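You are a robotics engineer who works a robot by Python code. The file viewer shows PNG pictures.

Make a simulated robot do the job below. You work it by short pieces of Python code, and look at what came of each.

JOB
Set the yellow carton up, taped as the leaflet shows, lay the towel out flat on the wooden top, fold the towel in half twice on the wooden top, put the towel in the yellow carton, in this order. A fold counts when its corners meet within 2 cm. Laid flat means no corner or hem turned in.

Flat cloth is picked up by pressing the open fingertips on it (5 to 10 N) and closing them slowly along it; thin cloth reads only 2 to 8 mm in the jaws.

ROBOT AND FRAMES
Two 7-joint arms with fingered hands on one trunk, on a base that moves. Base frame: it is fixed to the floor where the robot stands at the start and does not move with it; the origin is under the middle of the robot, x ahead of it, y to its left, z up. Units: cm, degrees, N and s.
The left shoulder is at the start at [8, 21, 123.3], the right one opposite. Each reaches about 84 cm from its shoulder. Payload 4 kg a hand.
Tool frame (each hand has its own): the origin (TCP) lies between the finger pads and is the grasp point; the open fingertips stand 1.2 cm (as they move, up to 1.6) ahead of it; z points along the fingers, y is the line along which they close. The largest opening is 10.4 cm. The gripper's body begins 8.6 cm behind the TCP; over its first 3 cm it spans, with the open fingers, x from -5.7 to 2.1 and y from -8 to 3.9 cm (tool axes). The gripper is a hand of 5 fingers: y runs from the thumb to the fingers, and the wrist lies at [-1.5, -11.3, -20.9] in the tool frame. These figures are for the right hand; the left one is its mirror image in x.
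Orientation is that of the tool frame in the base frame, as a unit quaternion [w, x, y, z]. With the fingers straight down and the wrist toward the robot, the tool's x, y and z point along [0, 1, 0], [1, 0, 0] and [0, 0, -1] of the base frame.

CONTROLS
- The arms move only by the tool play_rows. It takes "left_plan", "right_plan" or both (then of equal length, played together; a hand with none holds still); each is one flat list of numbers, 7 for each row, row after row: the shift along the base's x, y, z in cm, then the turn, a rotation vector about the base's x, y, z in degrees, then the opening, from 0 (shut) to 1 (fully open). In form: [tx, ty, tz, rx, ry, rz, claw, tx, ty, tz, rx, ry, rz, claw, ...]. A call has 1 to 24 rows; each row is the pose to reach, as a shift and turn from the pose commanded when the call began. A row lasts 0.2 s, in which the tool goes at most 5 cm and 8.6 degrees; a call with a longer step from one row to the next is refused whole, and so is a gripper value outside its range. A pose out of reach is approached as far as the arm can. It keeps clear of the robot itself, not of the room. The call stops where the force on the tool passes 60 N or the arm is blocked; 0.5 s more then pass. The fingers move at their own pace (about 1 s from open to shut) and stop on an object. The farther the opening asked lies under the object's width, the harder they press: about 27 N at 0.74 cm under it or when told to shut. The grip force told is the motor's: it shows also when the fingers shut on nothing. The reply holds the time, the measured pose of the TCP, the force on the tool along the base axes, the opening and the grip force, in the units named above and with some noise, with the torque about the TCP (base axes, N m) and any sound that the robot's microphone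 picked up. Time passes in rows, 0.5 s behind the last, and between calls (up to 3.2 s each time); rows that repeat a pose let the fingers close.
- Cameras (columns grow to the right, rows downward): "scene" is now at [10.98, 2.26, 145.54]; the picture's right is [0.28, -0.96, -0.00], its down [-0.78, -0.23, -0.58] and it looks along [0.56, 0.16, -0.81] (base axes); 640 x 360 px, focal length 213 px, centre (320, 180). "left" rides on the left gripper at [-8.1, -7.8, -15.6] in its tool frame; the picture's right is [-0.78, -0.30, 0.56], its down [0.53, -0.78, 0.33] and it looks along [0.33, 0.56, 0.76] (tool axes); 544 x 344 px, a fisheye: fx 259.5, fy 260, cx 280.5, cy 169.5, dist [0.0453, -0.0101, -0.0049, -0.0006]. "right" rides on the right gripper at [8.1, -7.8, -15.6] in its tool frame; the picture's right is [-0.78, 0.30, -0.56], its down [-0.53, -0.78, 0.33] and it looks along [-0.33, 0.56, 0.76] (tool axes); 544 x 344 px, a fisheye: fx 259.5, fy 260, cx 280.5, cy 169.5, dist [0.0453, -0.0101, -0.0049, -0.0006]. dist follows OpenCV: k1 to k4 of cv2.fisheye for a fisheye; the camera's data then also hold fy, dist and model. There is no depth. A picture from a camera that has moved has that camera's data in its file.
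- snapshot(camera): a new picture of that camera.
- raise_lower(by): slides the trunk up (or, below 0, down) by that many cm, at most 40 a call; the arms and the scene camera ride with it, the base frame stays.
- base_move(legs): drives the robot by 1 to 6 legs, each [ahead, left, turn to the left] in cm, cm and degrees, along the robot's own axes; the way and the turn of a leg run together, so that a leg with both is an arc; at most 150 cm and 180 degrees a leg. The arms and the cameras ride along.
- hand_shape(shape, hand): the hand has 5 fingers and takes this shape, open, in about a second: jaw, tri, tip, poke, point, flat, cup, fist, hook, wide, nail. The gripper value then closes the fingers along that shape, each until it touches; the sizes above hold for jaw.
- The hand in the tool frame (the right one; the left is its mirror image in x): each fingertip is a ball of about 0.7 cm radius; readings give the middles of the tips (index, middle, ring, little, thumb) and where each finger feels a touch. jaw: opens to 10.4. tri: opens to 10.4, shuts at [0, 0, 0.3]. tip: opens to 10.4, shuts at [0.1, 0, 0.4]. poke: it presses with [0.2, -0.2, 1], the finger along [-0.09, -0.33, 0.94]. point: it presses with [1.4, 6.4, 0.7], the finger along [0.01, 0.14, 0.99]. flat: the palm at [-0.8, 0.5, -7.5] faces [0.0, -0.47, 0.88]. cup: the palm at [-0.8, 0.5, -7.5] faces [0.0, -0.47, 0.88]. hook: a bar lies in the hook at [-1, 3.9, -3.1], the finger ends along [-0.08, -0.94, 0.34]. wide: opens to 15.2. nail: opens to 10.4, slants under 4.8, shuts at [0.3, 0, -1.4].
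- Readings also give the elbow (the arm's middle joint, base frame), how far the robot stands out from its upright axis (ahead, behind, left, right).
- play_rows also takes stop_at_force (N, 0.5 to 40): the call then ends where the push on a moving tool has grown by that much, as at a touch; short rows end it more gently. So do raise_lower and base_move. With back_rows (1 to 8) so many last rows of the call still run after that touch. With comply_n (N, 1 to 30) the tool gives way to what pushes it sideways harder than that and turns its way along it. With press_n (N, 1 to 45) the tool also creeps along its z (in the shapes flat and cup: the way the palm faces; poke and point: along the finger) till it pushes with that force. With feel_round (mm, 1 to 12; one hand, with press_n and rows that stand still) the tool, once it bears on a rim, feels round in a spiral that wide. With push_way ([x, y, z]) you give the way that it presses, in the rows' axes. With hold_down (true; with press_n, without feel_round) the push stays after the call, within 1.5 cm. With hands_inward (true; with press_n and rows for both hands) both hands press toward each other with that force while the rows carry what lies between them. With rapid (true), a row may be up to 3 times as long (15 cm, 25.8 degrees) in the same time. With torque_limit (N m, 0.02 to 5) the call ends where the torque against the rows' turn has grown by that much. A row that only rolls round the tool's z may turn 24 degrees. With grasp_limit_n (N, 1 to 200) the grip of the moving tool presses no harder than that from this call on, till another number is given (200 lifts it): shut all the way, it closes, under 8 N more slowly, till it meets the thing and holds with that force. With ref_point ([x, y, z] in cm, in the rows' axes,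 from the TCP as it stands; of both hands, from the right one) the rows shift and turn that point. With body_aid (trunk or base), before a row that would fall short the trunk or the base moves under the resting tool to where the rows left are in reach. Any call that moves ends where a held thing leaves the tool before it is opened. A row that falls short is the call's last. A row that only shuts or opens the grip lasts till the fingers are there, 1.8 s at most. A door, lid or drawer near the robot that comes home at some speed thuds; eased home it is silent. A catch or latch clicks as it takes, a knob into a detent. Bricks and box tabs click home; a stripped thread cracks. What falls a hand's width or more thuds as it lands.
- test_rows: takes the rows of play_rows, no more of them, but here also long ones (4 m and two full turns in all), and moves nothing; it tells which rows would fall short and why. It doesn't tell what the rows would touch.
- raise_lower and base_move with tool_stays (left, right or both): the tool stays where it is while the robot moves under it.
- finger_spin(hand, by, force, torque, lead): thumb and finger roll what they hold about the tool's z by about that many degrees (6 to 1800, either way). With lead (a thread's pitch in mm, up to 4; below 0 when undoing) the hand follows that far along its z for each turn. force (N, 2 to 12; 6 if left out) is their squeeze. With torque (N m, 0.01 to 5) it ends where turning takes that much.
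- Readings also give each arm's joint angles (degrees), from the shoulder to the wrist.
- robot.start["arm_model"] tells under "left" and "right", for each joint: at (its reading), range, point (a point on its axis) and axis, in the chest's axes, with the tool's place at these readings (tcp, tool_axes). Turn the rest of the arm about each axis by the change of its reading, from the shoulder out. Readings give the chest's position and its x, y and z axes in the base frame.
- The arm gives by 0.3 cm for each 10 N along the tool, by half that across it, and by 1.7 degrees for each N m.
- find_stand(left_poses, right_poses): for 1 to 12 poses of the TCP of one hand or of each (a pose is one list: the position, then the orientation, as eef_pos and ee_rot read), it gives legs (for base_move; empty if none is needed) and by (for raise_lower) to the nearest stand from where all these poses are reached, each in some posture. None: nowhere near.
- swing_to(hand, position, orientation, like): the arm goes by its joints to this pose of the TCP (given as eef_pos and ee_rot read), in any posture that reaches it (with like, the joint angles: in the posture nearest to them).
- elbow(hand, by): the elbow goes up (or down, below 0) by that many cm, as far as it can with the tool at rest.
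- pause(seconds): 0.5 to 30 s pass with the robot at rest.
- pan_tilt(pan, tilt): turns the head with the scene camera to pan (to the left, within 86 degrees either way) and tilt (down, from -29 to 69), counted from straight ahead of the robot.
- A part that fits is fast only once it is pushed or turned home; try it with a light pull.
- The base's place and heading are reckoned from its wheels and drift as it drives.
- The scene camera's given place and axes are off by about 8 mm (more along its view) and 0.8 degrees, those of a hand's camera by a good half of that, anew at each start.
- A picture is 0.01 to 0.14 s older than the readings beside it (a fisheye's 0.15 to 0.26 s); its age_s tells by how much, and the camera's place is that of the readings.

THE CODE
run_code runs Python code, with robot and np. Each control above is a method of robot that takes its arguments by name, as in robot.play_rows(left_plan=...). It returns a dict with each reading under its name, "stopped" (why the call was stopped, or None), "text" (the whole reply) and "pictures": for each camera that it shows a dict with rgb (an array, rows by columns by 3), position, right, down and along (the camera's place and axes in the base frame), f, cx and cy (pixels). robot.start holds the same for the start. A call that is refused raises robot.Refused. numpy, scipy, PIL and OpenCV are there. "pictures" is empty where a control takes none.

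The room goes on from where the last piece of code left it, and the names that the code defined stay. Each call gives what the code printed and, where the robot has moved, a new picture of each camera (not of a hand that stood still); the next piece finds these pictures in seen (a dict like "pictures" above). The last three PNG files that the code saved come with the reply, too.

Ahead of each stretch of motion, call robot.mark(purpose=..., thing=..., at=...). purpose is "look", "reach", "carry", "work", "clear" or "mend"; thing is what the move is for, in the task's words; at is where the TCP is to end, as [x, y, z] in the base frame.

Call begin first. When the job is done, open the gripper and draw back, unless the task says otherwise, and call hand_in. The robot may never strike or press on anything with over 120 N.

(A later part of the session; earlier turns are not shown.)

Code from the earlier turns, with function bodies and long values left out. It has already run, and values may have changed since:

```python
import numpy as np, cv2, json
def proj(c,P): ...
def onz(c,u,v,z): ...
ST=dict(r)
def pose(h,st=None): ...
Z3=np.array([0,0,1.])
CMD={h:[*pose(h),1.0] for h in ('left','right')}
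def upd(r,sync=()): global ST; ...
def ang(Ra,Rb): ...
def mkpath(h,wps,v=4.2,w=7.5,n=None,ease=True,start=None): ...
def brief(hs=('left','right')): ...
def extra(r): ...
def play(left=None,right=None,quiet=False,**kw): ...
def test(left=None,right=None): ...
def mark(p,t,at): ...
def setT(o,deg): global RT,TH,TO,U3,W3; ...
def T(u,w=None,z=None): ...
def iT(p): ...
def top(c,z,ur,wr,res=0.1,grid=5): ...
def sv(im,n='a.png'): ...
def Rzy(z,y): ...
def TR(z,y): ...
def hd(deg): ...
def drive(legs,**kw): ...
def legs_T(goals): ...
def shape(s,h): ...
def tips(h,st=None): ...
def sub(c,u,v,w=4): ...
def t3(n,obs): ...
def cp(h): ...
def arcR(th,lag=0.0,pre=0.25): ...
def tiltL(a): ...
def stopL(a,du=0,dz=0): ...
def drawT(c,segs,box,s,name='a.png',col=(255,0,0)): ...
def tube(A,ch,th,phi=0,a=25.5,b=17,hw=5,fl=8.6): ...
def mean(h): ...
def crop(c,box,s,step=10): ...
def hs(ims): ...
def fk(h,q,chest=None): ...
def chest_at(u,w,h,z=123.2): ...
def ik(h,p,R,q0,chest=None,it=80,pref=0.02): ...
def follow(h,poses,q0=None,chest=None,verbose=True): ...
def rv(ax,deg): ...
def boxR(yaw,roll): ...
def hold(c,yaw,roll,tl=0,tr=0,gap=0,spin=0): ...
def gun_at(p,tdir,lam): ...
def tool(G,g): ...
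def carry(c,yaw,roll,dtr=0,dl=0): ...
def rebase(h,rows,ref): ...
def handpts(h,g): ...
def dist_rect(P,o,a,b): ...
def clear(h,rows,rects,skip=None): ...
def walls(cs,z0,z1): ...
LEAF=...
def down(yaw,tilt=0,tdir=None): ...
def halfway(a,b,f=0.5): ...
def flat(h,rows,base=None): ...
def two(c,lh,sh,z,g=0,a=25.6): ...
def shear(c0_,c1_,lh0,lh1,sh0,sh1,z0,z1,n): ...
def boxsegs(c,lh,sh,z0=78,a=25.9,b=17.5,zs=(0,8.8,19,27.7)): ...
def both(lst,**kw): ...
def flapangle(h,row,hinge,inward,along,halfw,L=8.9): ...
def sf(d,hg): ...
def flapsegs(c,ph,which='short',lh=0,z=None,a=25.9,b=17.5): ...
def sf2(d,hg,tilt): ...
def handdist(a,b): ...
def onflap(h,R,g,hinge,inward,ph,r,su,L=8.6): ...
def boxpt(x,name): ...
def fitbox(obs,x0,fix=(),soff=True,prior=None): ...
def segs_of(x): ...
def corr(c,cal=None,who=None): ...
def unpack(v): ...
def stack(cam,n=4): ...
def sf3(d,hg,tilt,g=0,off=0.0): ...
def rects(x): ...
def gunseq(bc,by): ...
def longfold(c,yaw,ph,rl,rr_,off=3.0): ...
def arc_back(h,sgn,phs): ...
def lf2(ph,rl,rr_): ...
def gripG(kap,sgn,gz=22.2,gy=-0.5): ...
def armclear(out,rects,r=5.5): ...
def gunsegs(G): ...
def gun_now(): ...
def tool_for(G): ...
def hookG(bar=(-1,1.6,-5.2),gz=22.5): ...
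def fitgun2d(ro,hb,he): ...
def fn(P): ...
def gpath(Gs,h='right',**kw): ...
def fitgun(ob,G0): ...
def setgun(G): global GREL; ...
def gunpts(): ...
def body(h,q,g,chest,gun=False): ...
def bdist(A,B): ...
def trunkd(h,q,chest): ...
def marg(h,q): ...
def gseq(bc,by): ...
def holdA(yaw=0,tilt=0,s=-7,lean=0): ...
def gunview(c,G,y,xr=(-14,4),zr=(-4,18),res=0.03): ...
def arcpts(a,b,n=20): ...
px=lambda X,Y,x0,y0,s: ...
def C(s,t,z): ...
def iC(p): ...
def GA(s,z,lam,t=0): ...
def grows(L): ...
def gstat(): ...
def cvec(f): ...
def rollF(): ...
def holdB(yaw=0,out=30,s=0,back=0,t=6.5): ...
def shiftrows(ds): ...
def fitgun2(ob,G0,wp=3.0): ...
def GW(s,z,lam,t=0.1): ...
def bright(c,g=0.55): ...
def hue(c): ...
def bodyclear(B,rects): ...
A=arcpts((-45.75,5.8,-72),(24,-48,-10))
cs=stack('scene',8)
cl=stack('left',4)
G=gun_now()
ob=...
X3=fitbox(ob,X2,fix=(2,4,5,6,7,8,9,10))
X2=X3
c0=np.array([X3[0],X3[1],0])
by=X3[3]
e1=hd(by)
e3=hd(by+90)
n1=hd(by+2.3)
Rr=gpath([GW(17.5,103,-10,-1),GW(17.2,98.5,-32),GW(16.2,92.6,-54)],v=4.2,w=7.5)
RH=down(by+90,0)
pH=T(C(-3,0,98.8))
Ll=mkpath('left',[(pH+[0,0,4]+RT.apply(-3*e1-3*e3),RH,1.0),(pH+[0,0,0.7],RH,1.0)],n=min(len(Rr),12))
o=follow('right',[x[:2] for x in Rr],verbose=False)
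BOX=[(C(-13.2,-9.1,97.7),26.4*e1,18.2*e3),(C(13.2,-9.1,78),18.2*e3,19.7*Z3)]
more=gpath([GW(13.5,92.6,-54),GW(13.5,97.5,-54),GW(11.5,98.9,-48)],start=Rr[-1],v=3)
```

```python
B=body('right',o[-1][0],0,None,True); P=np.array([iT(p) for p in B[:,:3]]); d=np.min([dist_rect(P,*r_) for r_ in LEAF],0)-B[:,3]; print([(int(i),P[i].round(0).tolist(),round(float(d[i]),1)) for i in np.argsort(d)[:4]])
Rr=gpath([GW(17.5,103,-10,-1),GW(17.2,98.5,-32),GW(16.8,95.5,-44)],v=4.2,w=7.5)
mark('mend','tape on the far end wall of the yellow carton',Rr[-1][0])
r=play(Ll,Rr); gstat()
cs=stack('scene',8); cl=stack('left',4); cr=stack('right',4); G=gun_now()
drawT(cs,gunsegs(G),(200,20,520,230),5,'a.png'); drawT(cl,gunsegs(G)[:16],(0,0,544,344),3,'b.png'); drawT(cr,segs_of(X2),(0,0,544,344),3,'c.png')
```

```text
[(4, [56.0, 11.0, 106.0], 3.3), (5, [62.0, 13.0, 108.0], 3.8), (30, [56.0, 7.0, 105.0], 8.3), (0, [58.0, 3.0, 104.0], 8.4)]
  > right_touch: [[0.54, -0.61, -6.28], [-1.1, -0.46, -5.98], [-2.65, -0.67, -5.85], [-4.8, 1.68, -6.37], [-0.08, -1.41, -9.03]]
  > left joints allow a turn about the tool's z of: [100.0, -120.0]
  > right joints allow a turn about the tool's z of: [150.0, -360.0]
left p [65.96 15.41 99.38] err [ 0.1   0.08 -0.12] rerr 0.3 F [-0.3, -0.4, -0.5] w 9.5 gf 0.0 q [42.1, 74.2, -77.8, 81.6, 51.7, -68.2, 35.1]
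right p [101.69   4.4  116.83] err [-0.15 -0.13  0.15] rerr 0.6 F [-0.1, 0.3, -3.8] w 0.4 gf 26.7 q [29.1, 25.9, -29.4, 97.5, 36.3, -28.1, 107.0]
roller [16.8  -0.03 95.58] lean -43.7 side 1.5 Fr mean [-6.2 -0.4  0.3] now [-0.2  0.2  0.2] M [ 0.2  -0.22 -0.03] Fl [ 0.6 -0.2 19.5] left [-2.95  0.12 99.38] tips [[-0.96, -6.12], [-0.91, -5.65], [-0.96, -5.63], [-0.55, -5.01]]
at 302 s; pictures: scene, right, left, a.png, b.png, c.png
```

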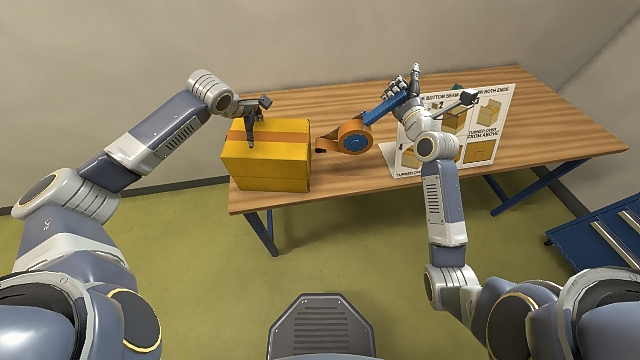

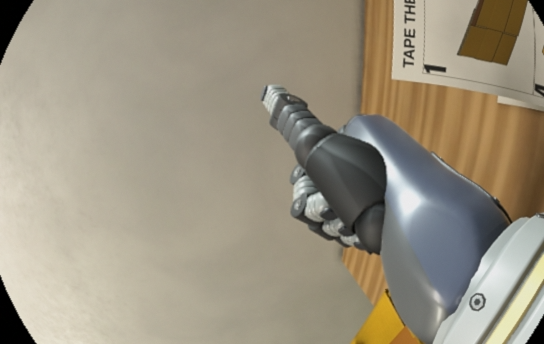

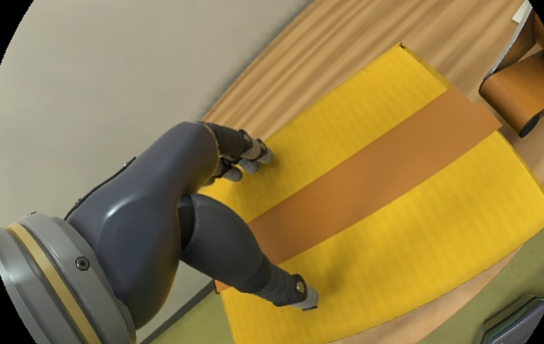

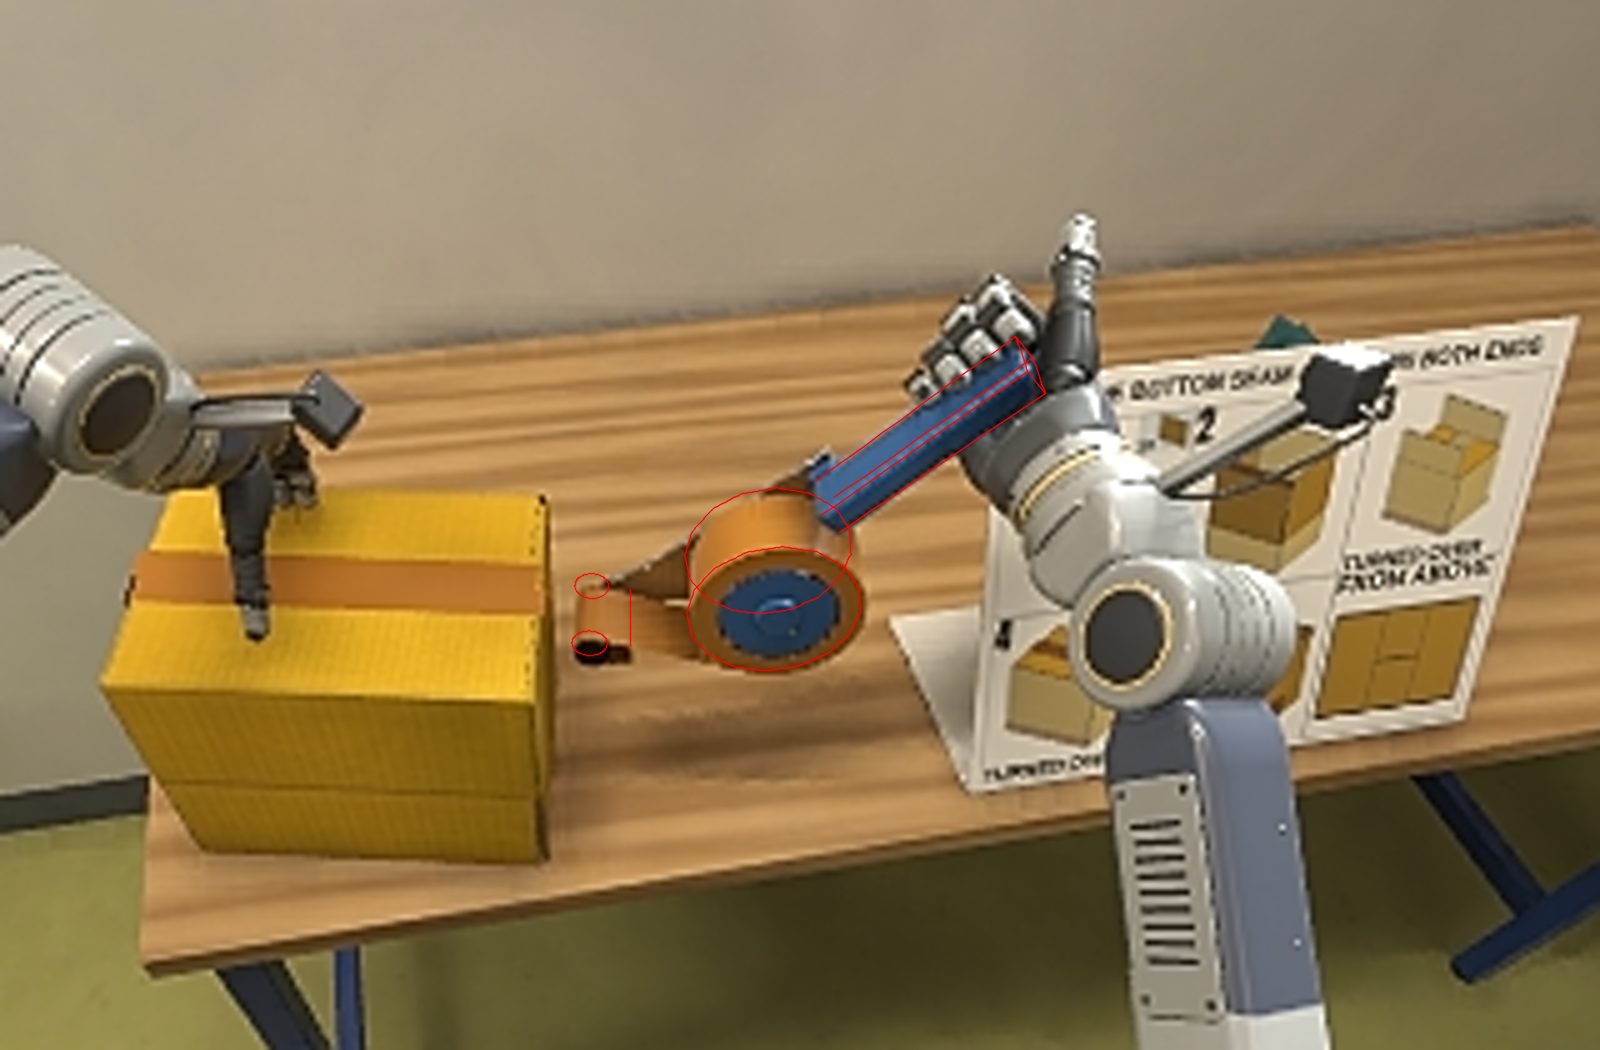

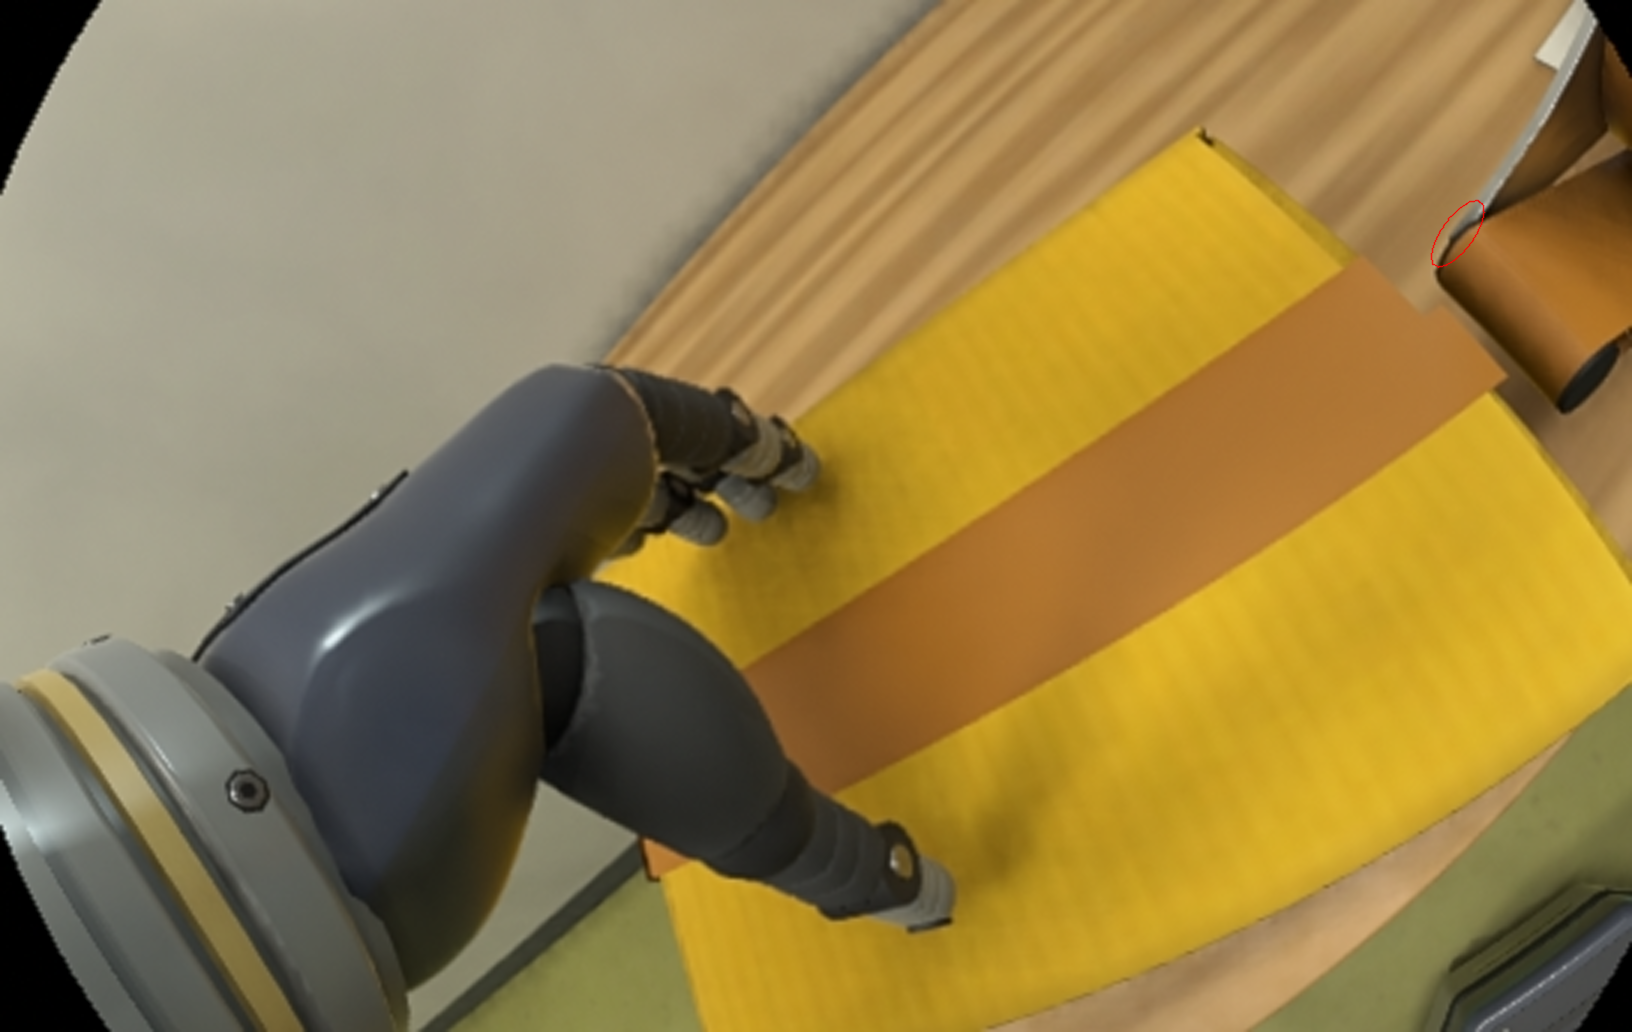

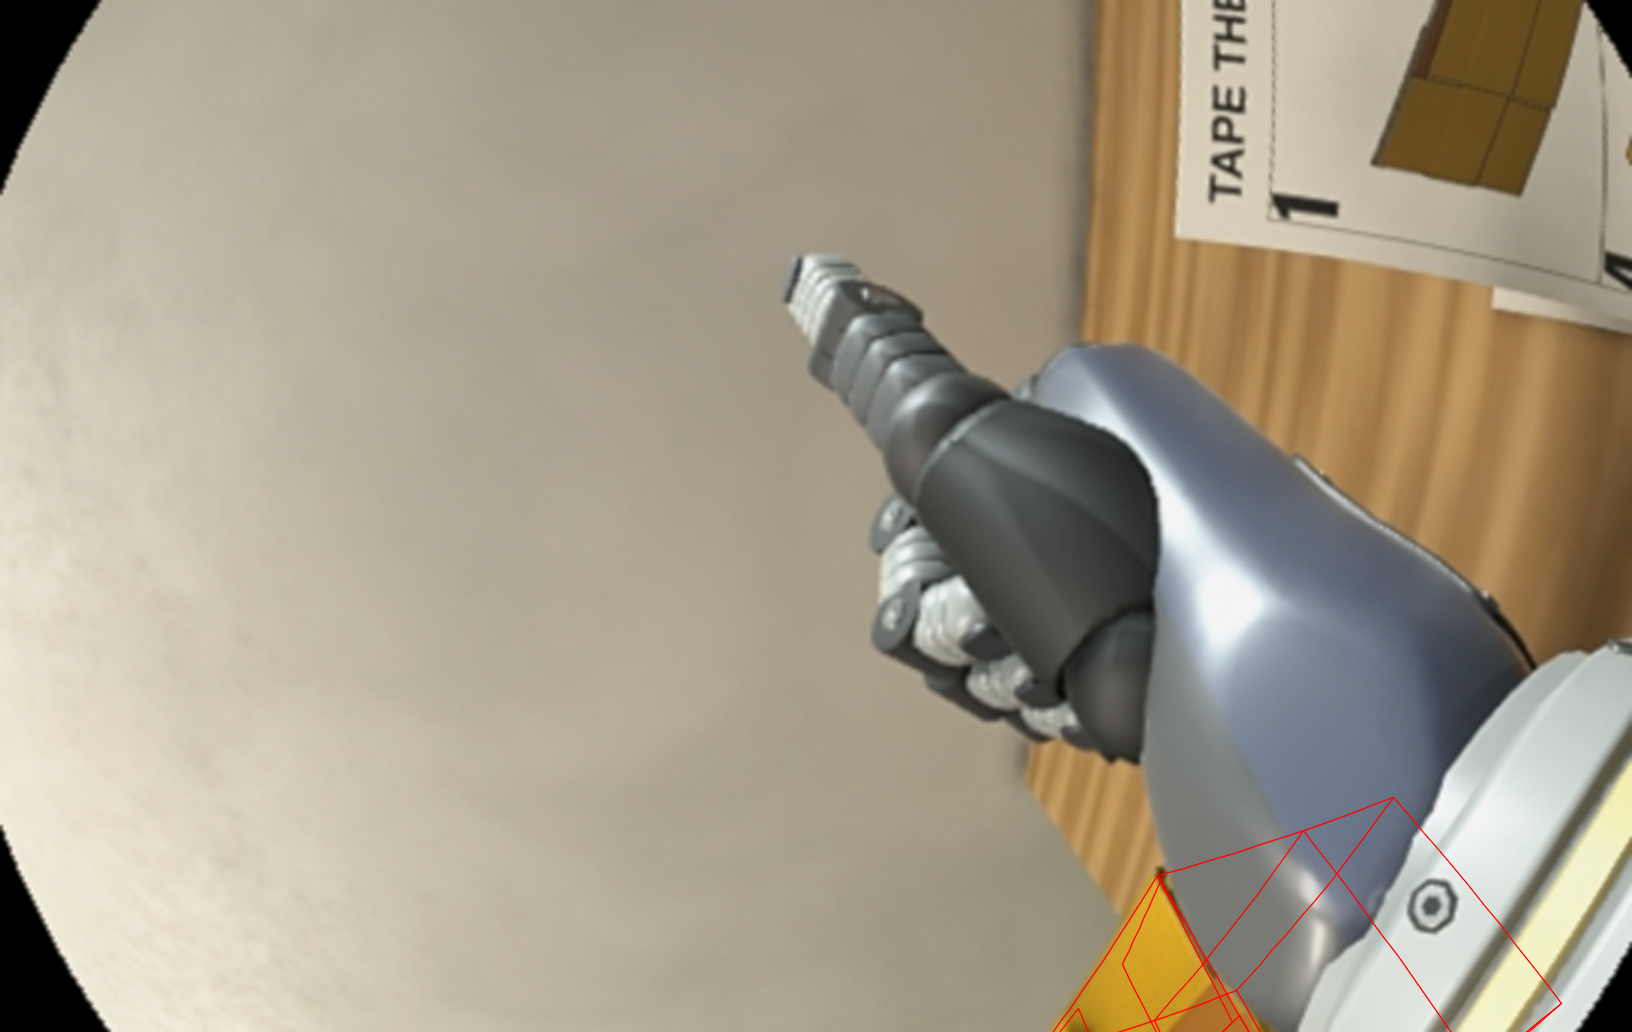

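```python
ob=[(cs,(0,2.6,0),px(591,652,200,20,5),0.7),(cs,(-6.26,2.6,10),px(778,612,200,20,5),1.0),(cl,(0,2.6,0),px(1590,378,0,0,3),0.4),(cl,(0,-2.6,0),px(1464,248,0,0,3),0.3)]
Gn=fitgun2(ob,gun_now()); print(iC(Gn[0]),np.array([Gn[1].as_matrix().T@v for v in(e1,e3,Z3)]).T.round(2)); setgun(Gn)
mark('work','yellow carton, held down',pH)
CMD['left'][0],CMD['left'][1]=pose('left'); p0,R0,_=CMD['left']
r=play([(p0-[0,0,dz],R0,1.0) for dz in(0.4,0.7,0.8,0.8,0.8)],None,press_n=20,hold_down=True,push_way=[0,0,-1],quiet=True)
CMD['right'][0],CMD['right'][1]=pose('right')
rows=gpath([GW(15.4,92.6,-52),GW(14.2,92.3,-53)],v=2.5,w=4)
o=follow('right',[x[:2] for x in rows],verbose=False); print([float(bodyclear(body('right',x[0],0,None,True),LEAF)) for x in o])
mark('mend','tape on the far end wall of the yellow carton',rows[-1][0])
r=play(None,rows+rows[-1:],quiet=False); gstat(); print(rollF())
cs=stack('scene',6); cl=stack('left',4); G=gun_now()
drawT(cs,gunsegs(G),(200,20,520,230),5,'a.png'); drawT(cl,gunsegs(G)[:16],(350,0,544,250),5,'b.png')
```

```text
delta [ 0.06 -0.01 -0.22 -0.34  1.33  4.43] res [[0.4, -0.0], [-0.6, 0.4], [0.7, -0.4], [-0.3, -0.2]]
[16.95 -0.15 95.01] [[-0.73 -0.1   0.67]
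 [ 0.08 -1.   -0.05]
 [ 0.67  0.02  0.74]]
  > left_mean force: [-0.97, -0.76, 19.46]
  > left_still pressing with: 20
  > left_touch: [-, [0.9, 6.23, 1.06], -, -, [-0.04, -6.02, 0.66]]
  > right_mean force: [-0.32, 0.28, -3.98]
  > right_touch: [[0.45, -0.68, -6.27], [-1.07, -0.62, -5.95], [-2.69, -0.66, -5.88], [-4.81, 1.7, -6.45], [0.06, -1.39, -8.95]]
  > left joints allow a turn about the tool's z of: [100.0, -120.0]
[7.0, 5.7, 4.7, 3.8, 3.4]
  > left_still pressing with: 20
  > left_touch: [-, [0.86, 6.45, 1.11], -, -, [-0.32, -6.53, 0.71]]
  > right_touch: [[0.52, -0.76, -6.36], [-1.06, -0.56, -5.97], [-2.77, -0.7, -5.93], [-4.82, 1.9, -6.54], [-0.01, -1.38, -9.05]]
  > right joints allow a turn about the tool's z of: [150.0, -130.0]
right p [103.15   4.66 110.14] err [ 0.12  0.03 -0.12] rerr 0.8 F [2.8, -0.8, -3.5] w 0.4 gf 27.1 q [29.4, 20.3, -30.7, 89.4, 45.7, -17.0, 102.9]
roller [14.57  0.18 91.87] lean -52.2 side 1.9 Fr mean [-0.4  0.1  0.1] now [2.9 0.4 0.5] M [ 0.24 -0.8   0.18] Fl [-0.6 -1.1 19.5] left [-3.14  0.29 98.28] tips [[-0.96, -6.12], [-0.91, -5.65], [-0.96, -5.63], [-0.55, -5.01]]
(array([3. , 0.1, 0.5]), array([ 0.03, -0.45,  0.18]))
at 307 s; pictures: scene, right, left, a.png, b.png
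```

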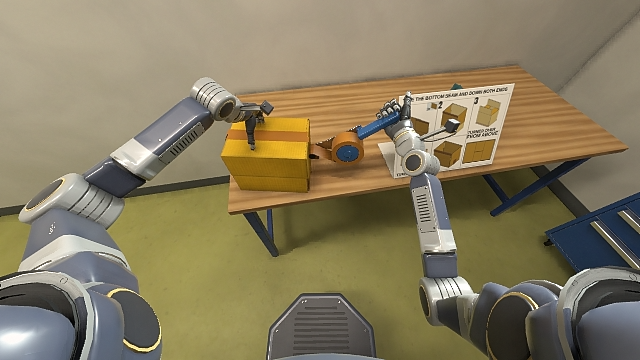

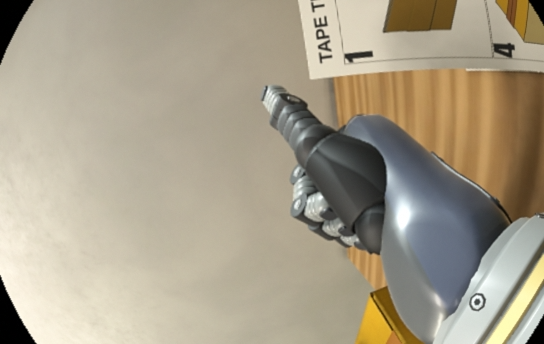

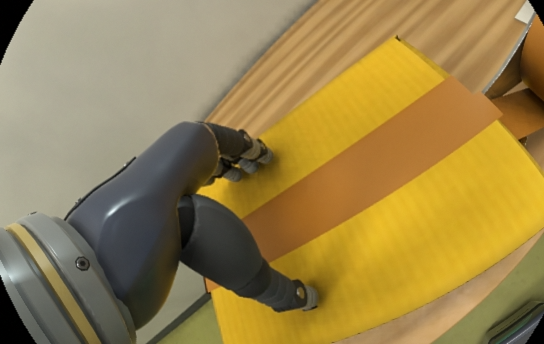

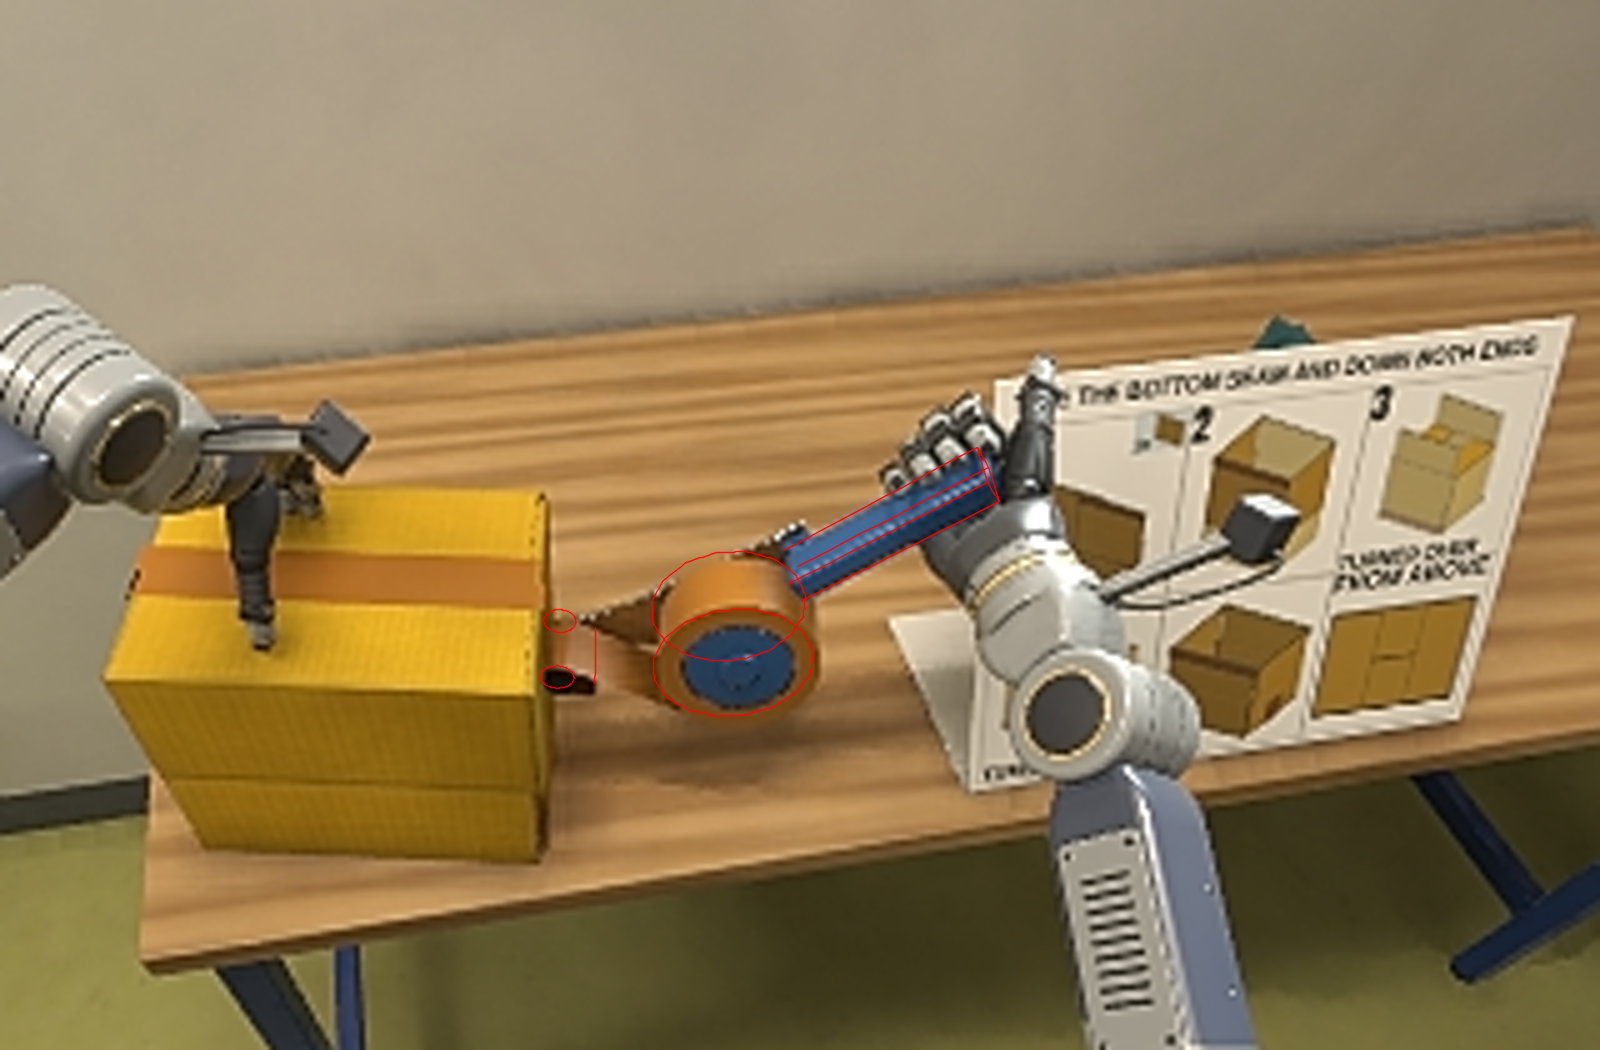

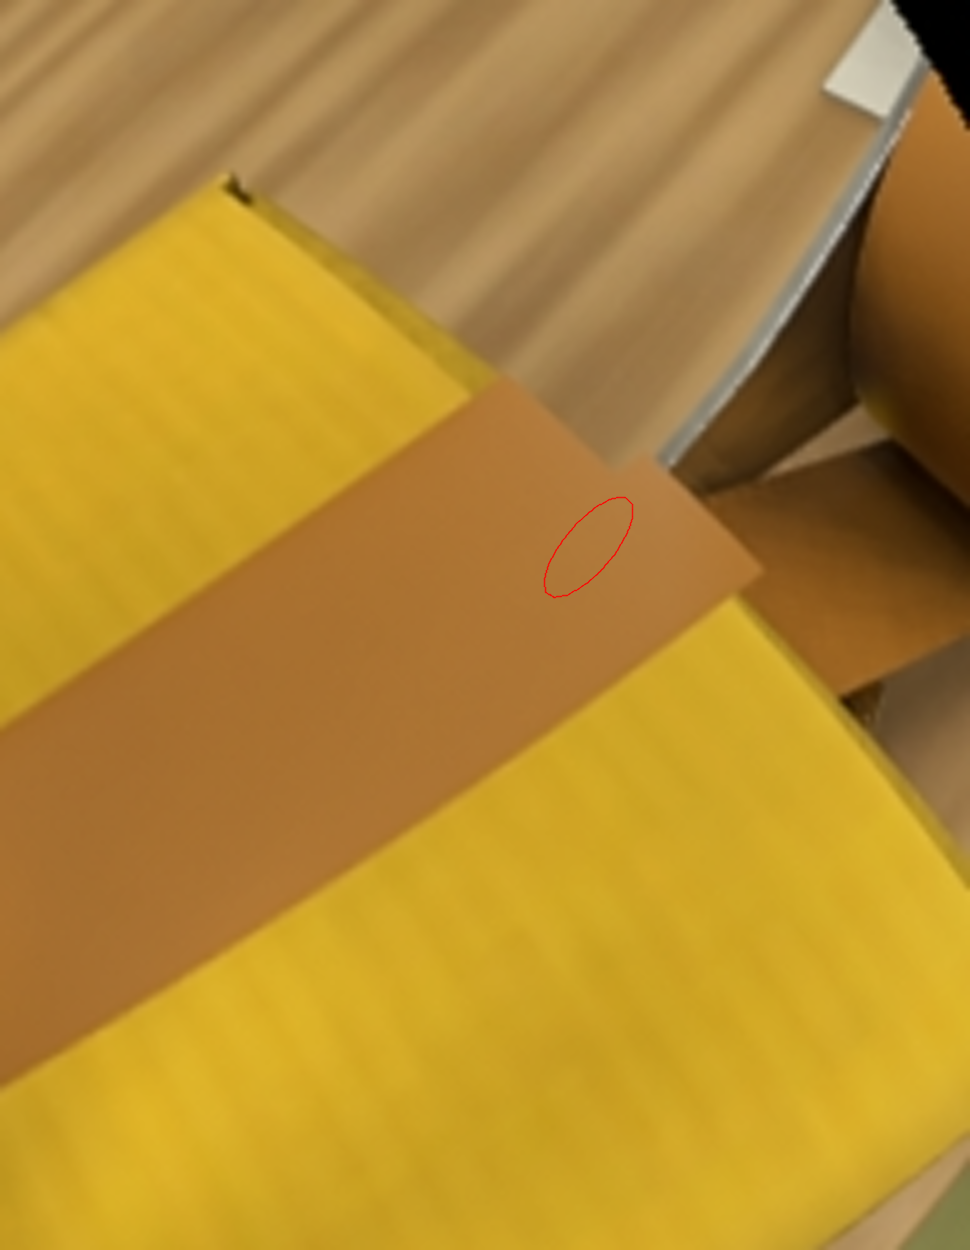

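```python
CMD['right'][0],CMD['right'][1]=pose('right')
rows=shiftrows([(a,0,c) for a,c in((-0.25,0.1),(-0.45,0.25),(-0.5,0.35),(-0.5,0.4),(-0.5,0.7),(-0.5,1.2),(-0.5,1.8),(-0.5,2.4),(-0.5,3.0),(-0.5,3.6),(-0.5,4.2),(-0.5,4.8),(-0.5,5.2),(-0.5,5.3),(-0.5,5.3))])
mark('work','tape on the far end wall of the yellow carton',rows[-1][0])
r=play(None,rows,press_n=6.5,push_way=[float(x) for x in RT.apply(-n1)]); gstat(); print(rollF())
cs=stack('scene',8); cl=stack('left',4); G=gun_now()
sv(hs([drawT(cs,gunsegs(G),(290,100,380,200),9,None),crop(hue(cs),(298,112,322,198),10)]),'a.png'); drawT(cl,gunsegs(G)[:16],(350,0,544,250),5,'b.png')
```

```text
> left_still pressing with: 20
  > left_touch: [-, [0.92, 6.09, 1.1], -, -, [-0.39, -6.44, 0.69]]
  > right_touch: [[0.38, -0.74, -6.2], [-1.03, -0.65, -6.07], [-2.72, -0.68, -5.96], [-4.72, 1.83, -6.64], [0.02, -1.33, -9.0]]
  > right joints allow a turn about the tool's z of: [160.0, -360.0]
  > heard: rip
right p [102.21   5.03 115.35] err [0. 0. 0.] rerr 0.0 F [5.6, -2.2, -3.5] w 0.37 gf 27.0 q [21.1, 24.0, -21.7, 95.0, 31.5, -26.3, 115.5]
roller [14.01  0.08 96.59] lean -50.8 side 1.9 Fr mean [-0.4  0.1  0.1] now [6.  0.3 0.5] M [ 0.31 -1.43  0.35] Fl [-0.6 -1.1 19.5] left [-2.93  0.36 98.4 ] tips [[-0.96, -6.12], [-0.91, -5.65], [-0.88, -5.55], [-0.44, -4.99]]
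(array([6.2, 0.3, 0.3]), array([ 0.1 , -1.09,  0.35]))
at 313 s; pictures: scene, right, a.png, b.png
```

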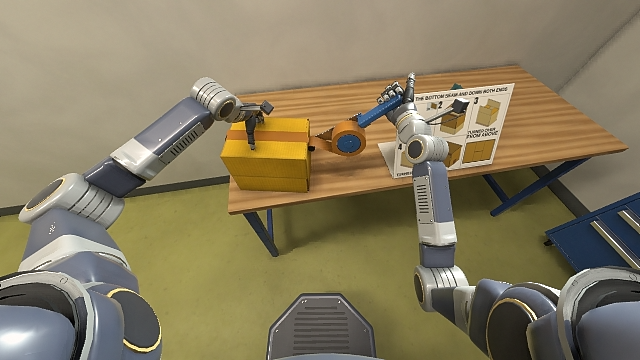

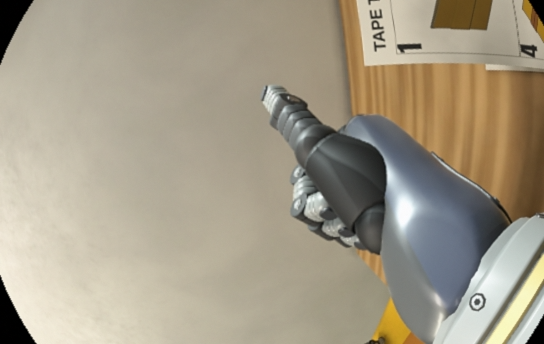

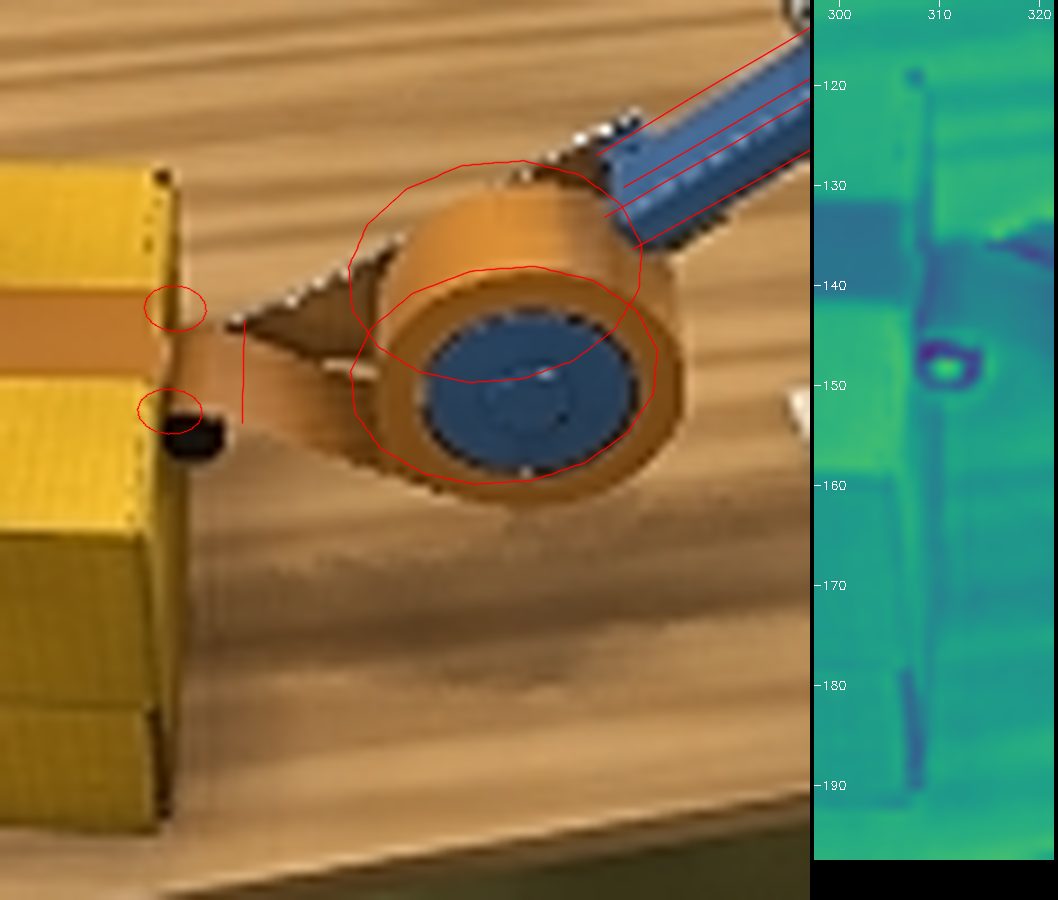

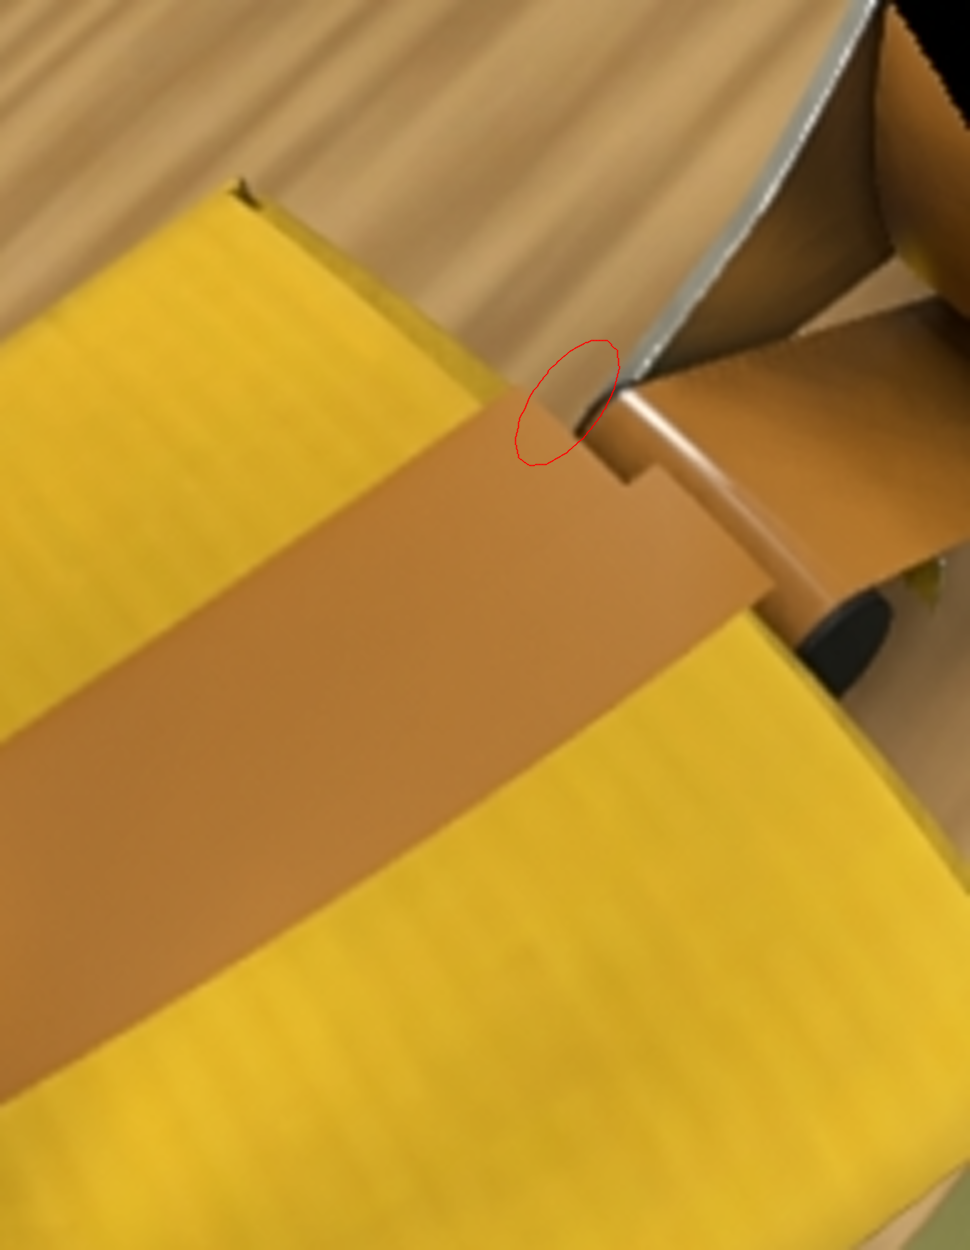

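```python
CMD['right'][0],CMD['right'][1]=pose('right')
rows=shiftrows([(0,b,c) for b,c in((0.2,0.2),(0.4,0.5),(0.5,0.8),(0.5,1.1),(0.5,1.35),(0.5,1.5))])
mark('work','tape over the far edge of the yellow carton',rows[-1][0])
r=play(None,rows,press_n=6.5,push_way=[float(x) for x in RT.apply(-n1)]); gstat(); print(rollF())
cs=stack('scene',6); cl=stack('left',4); G=gun_now()
sv(hs([drawT(cs,gunsegs(G),(290,100,380,200),9,None),crop(hue(cs),(298,112,322,198),10)]),'a.png'); drawT(cl,gunsegs(G)[:16],(350,0,544,250),5,'b.png')
```

```text
> left_still pressing with: 20
  > left_touch: [-, [0.94, 6.18, 1.13], -, -, [-0.38, -6.3, 0.84]]
  > right_touch: [[0.39, -0.63, -6.09], [-1.1, -0.66, -5.87], [-2.76, -0.69, -5.91], [-4.84, 1.75, -6.59], [0.01, -1.44, -9.09]]
  > right joints allow a turn about the tool's z of: [150.0, -360.0]
  > heard: rip
right p [102.16   5.74 116.83] err [0. 0. 0.] rerr 0.0 F [5.3, -1.7, -4.4] w 0.37 gf 26.8 q [19.2, 26.2, -20.1, 94.9, 29.1, -28.2, 118.4]
roller [13.67  0.78 98.05] lean -50.8 side 1.8 Fr mean [-0.4  0.1  0.1] now [ 5.5  0.7 -0.4] M [ 0.28 -1.4   0.36] Fl [-0.6 -1.1 19.5] left [-2.93  0.34 98.44] tips [[-0.82, -6.23], [-0.95, -5.58], [-1.04, -5.68], [-0.44, -4.99]]
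(array([ 5.5,  0.1, -0.2]), array([ 0.08, -1.06,  0.36]))
at 317 s; pictures: scene, right, a.png, b.png
```

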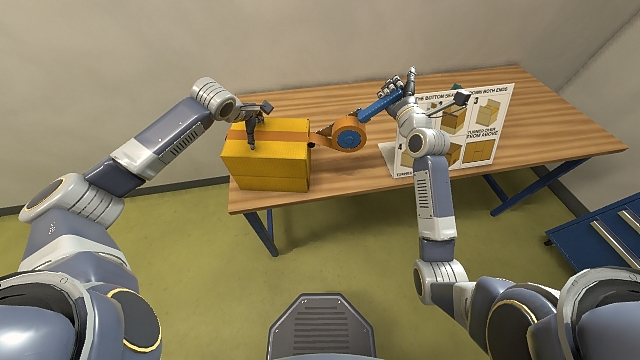

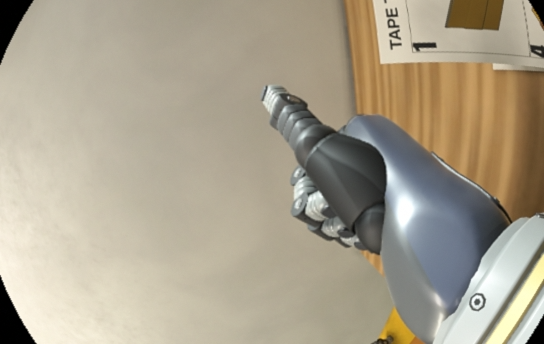

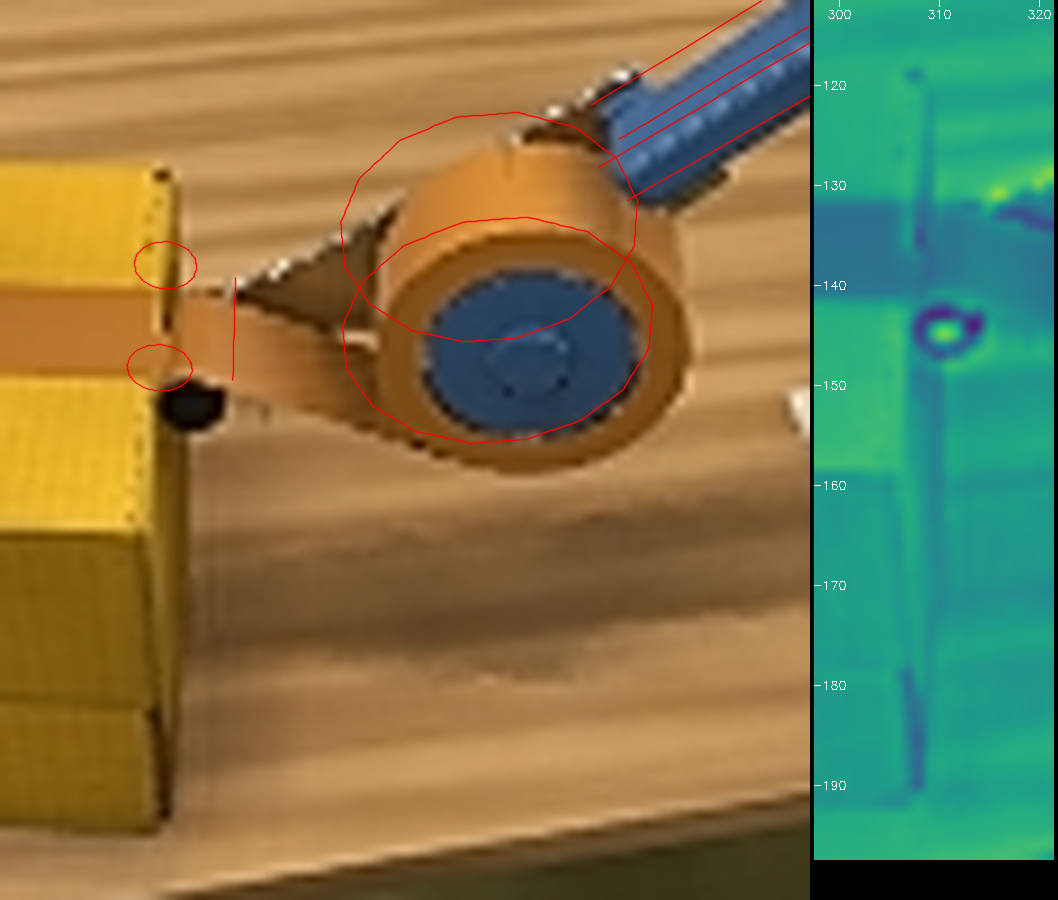

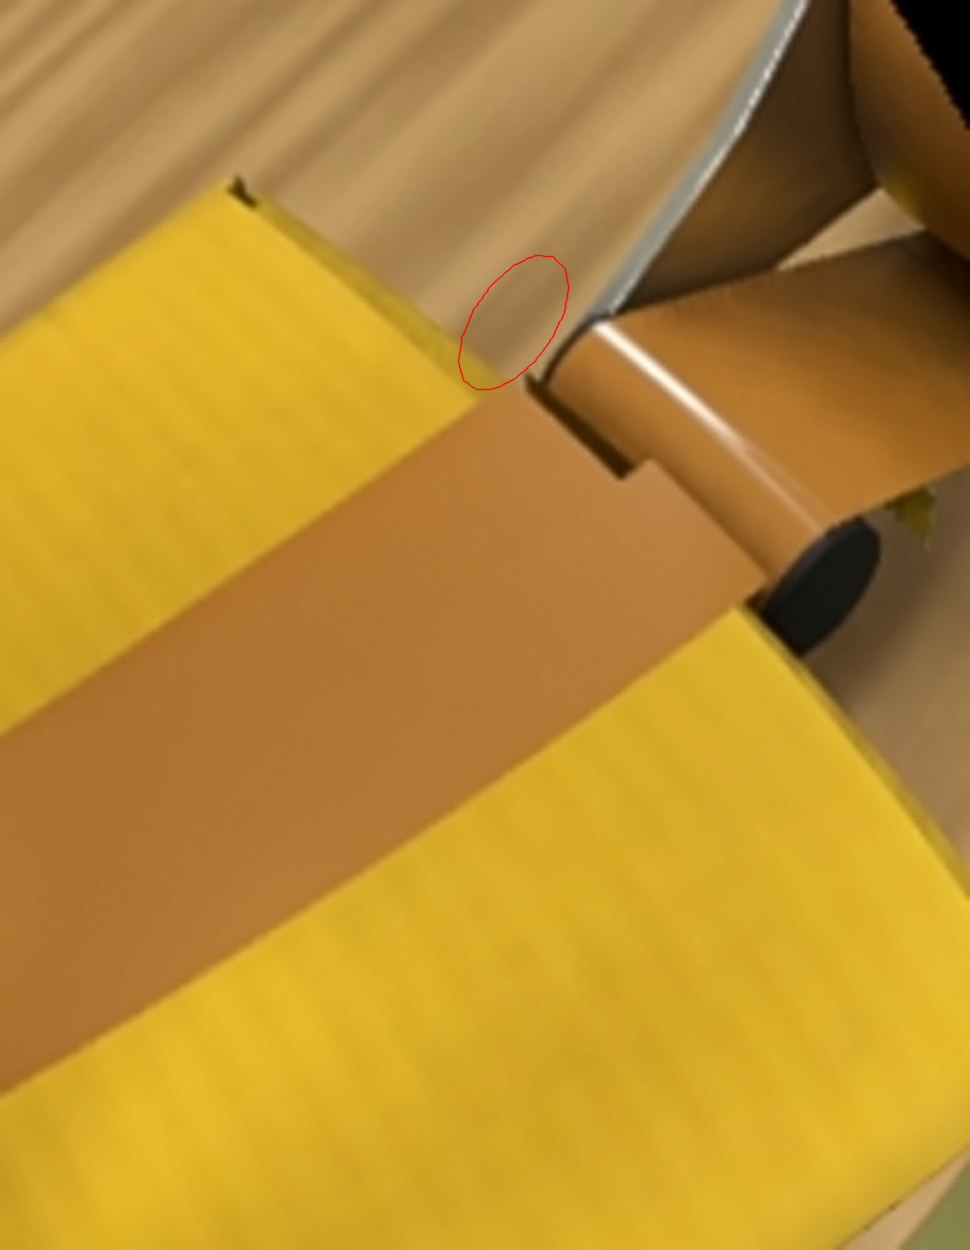

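```python
ob=[(cs,(0,2.6,0),px(191,404,290,100,9),0.7),(cs,(-6.26,2.6,10),px(530,353,290,100,9),1.0),(cl,(0,2.6,0),px(820,588,350,0,5),0.4),(cl,(0,-2.6,0),px(580,375,350,0,5),0.2)]
Gn=fitgun2(ob,gun_now()); print(iC(Gn[0]),np.array([Gn[1].as_matrix().T@v for v in(e1,e3,Z3)]).T.round(2)); setgun(Gn)
CMD['right'][0],CMD['right'][1]=pose('right'); g0=iC(Gn[0])
rows=gpath([GW(g0[0]+0.1,97.3,-45,0),GW(g0[0]-0.1,97.9,-41,0.1),GW(13.4,98.1,-34,0.1),GW(13.0,98.0,-30,0.1)],v=1.5,w=3)
mark('work','tape over the far edge of the yellow carton',rows[-1][0])
r=play(None,rows+rows[-1:],quiet=True); gstat(); print(rollF())
cs=stack('scene',6); cl=stack('left',4); G=gun_now()
sv(hs([drawT(cs,gunsegs(G),(280,90,380,200),9,None),crop(hue(cs),(298,112,322,198),10)]),'a.png'); drawT(cl,gunsegs(G)[:16],(350,0,544,250),5,'b.png')
```

```text
delta [ 0.01 -0.03 -0.01  0.18  5.43 -0.43] res [[0.4, 0.2], [-0.7, 0.2], [0.2, -0.1], [-0.1, -0.4]]
[14.9   0.82 96.11] [[-0.7  -0.03  0.71]
 [ 0.04 -1.    0.  ]
 [ 0.71  0.03  0.7 ]]
  > left_still pressing with: 20
  > left_touch: [-, [0.89, 6.19, 1.1], -, -, [-0.48, -6.56, 0.83]]
  > right_touch: [[0.45, -0.58, -6.16], [-1.1, -0.61, -6.03], [-2.74, -0.68, -5.95], [-4.87, 1.75, -6.6], [-0.07, -1.4, -9.01]]
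  > right joints allow a turn about the tool's z of: [120.0, -40.0]
  > heard: rip
roller [11.83 -0.   98.72] lean -32.6 side 1.3 Fr mean [-0.4  0.1  0.1] now [-0.7 -1.  -0.7] M [ 0.24 -0.13  0.04] Fl [-0.6 -1.1 19.5] left [-2.93  0.3  98.42] tips [[-0.65, -6.24], [-0.86, -5.71], [-1.04, -5.68], [-0.44, -4.99]]
(array([-0.6, -0.1, -0.9]), array([0.04, 0.01, 0.04]))
at 322 s; pictures: scene, right, a.png, b.png
```

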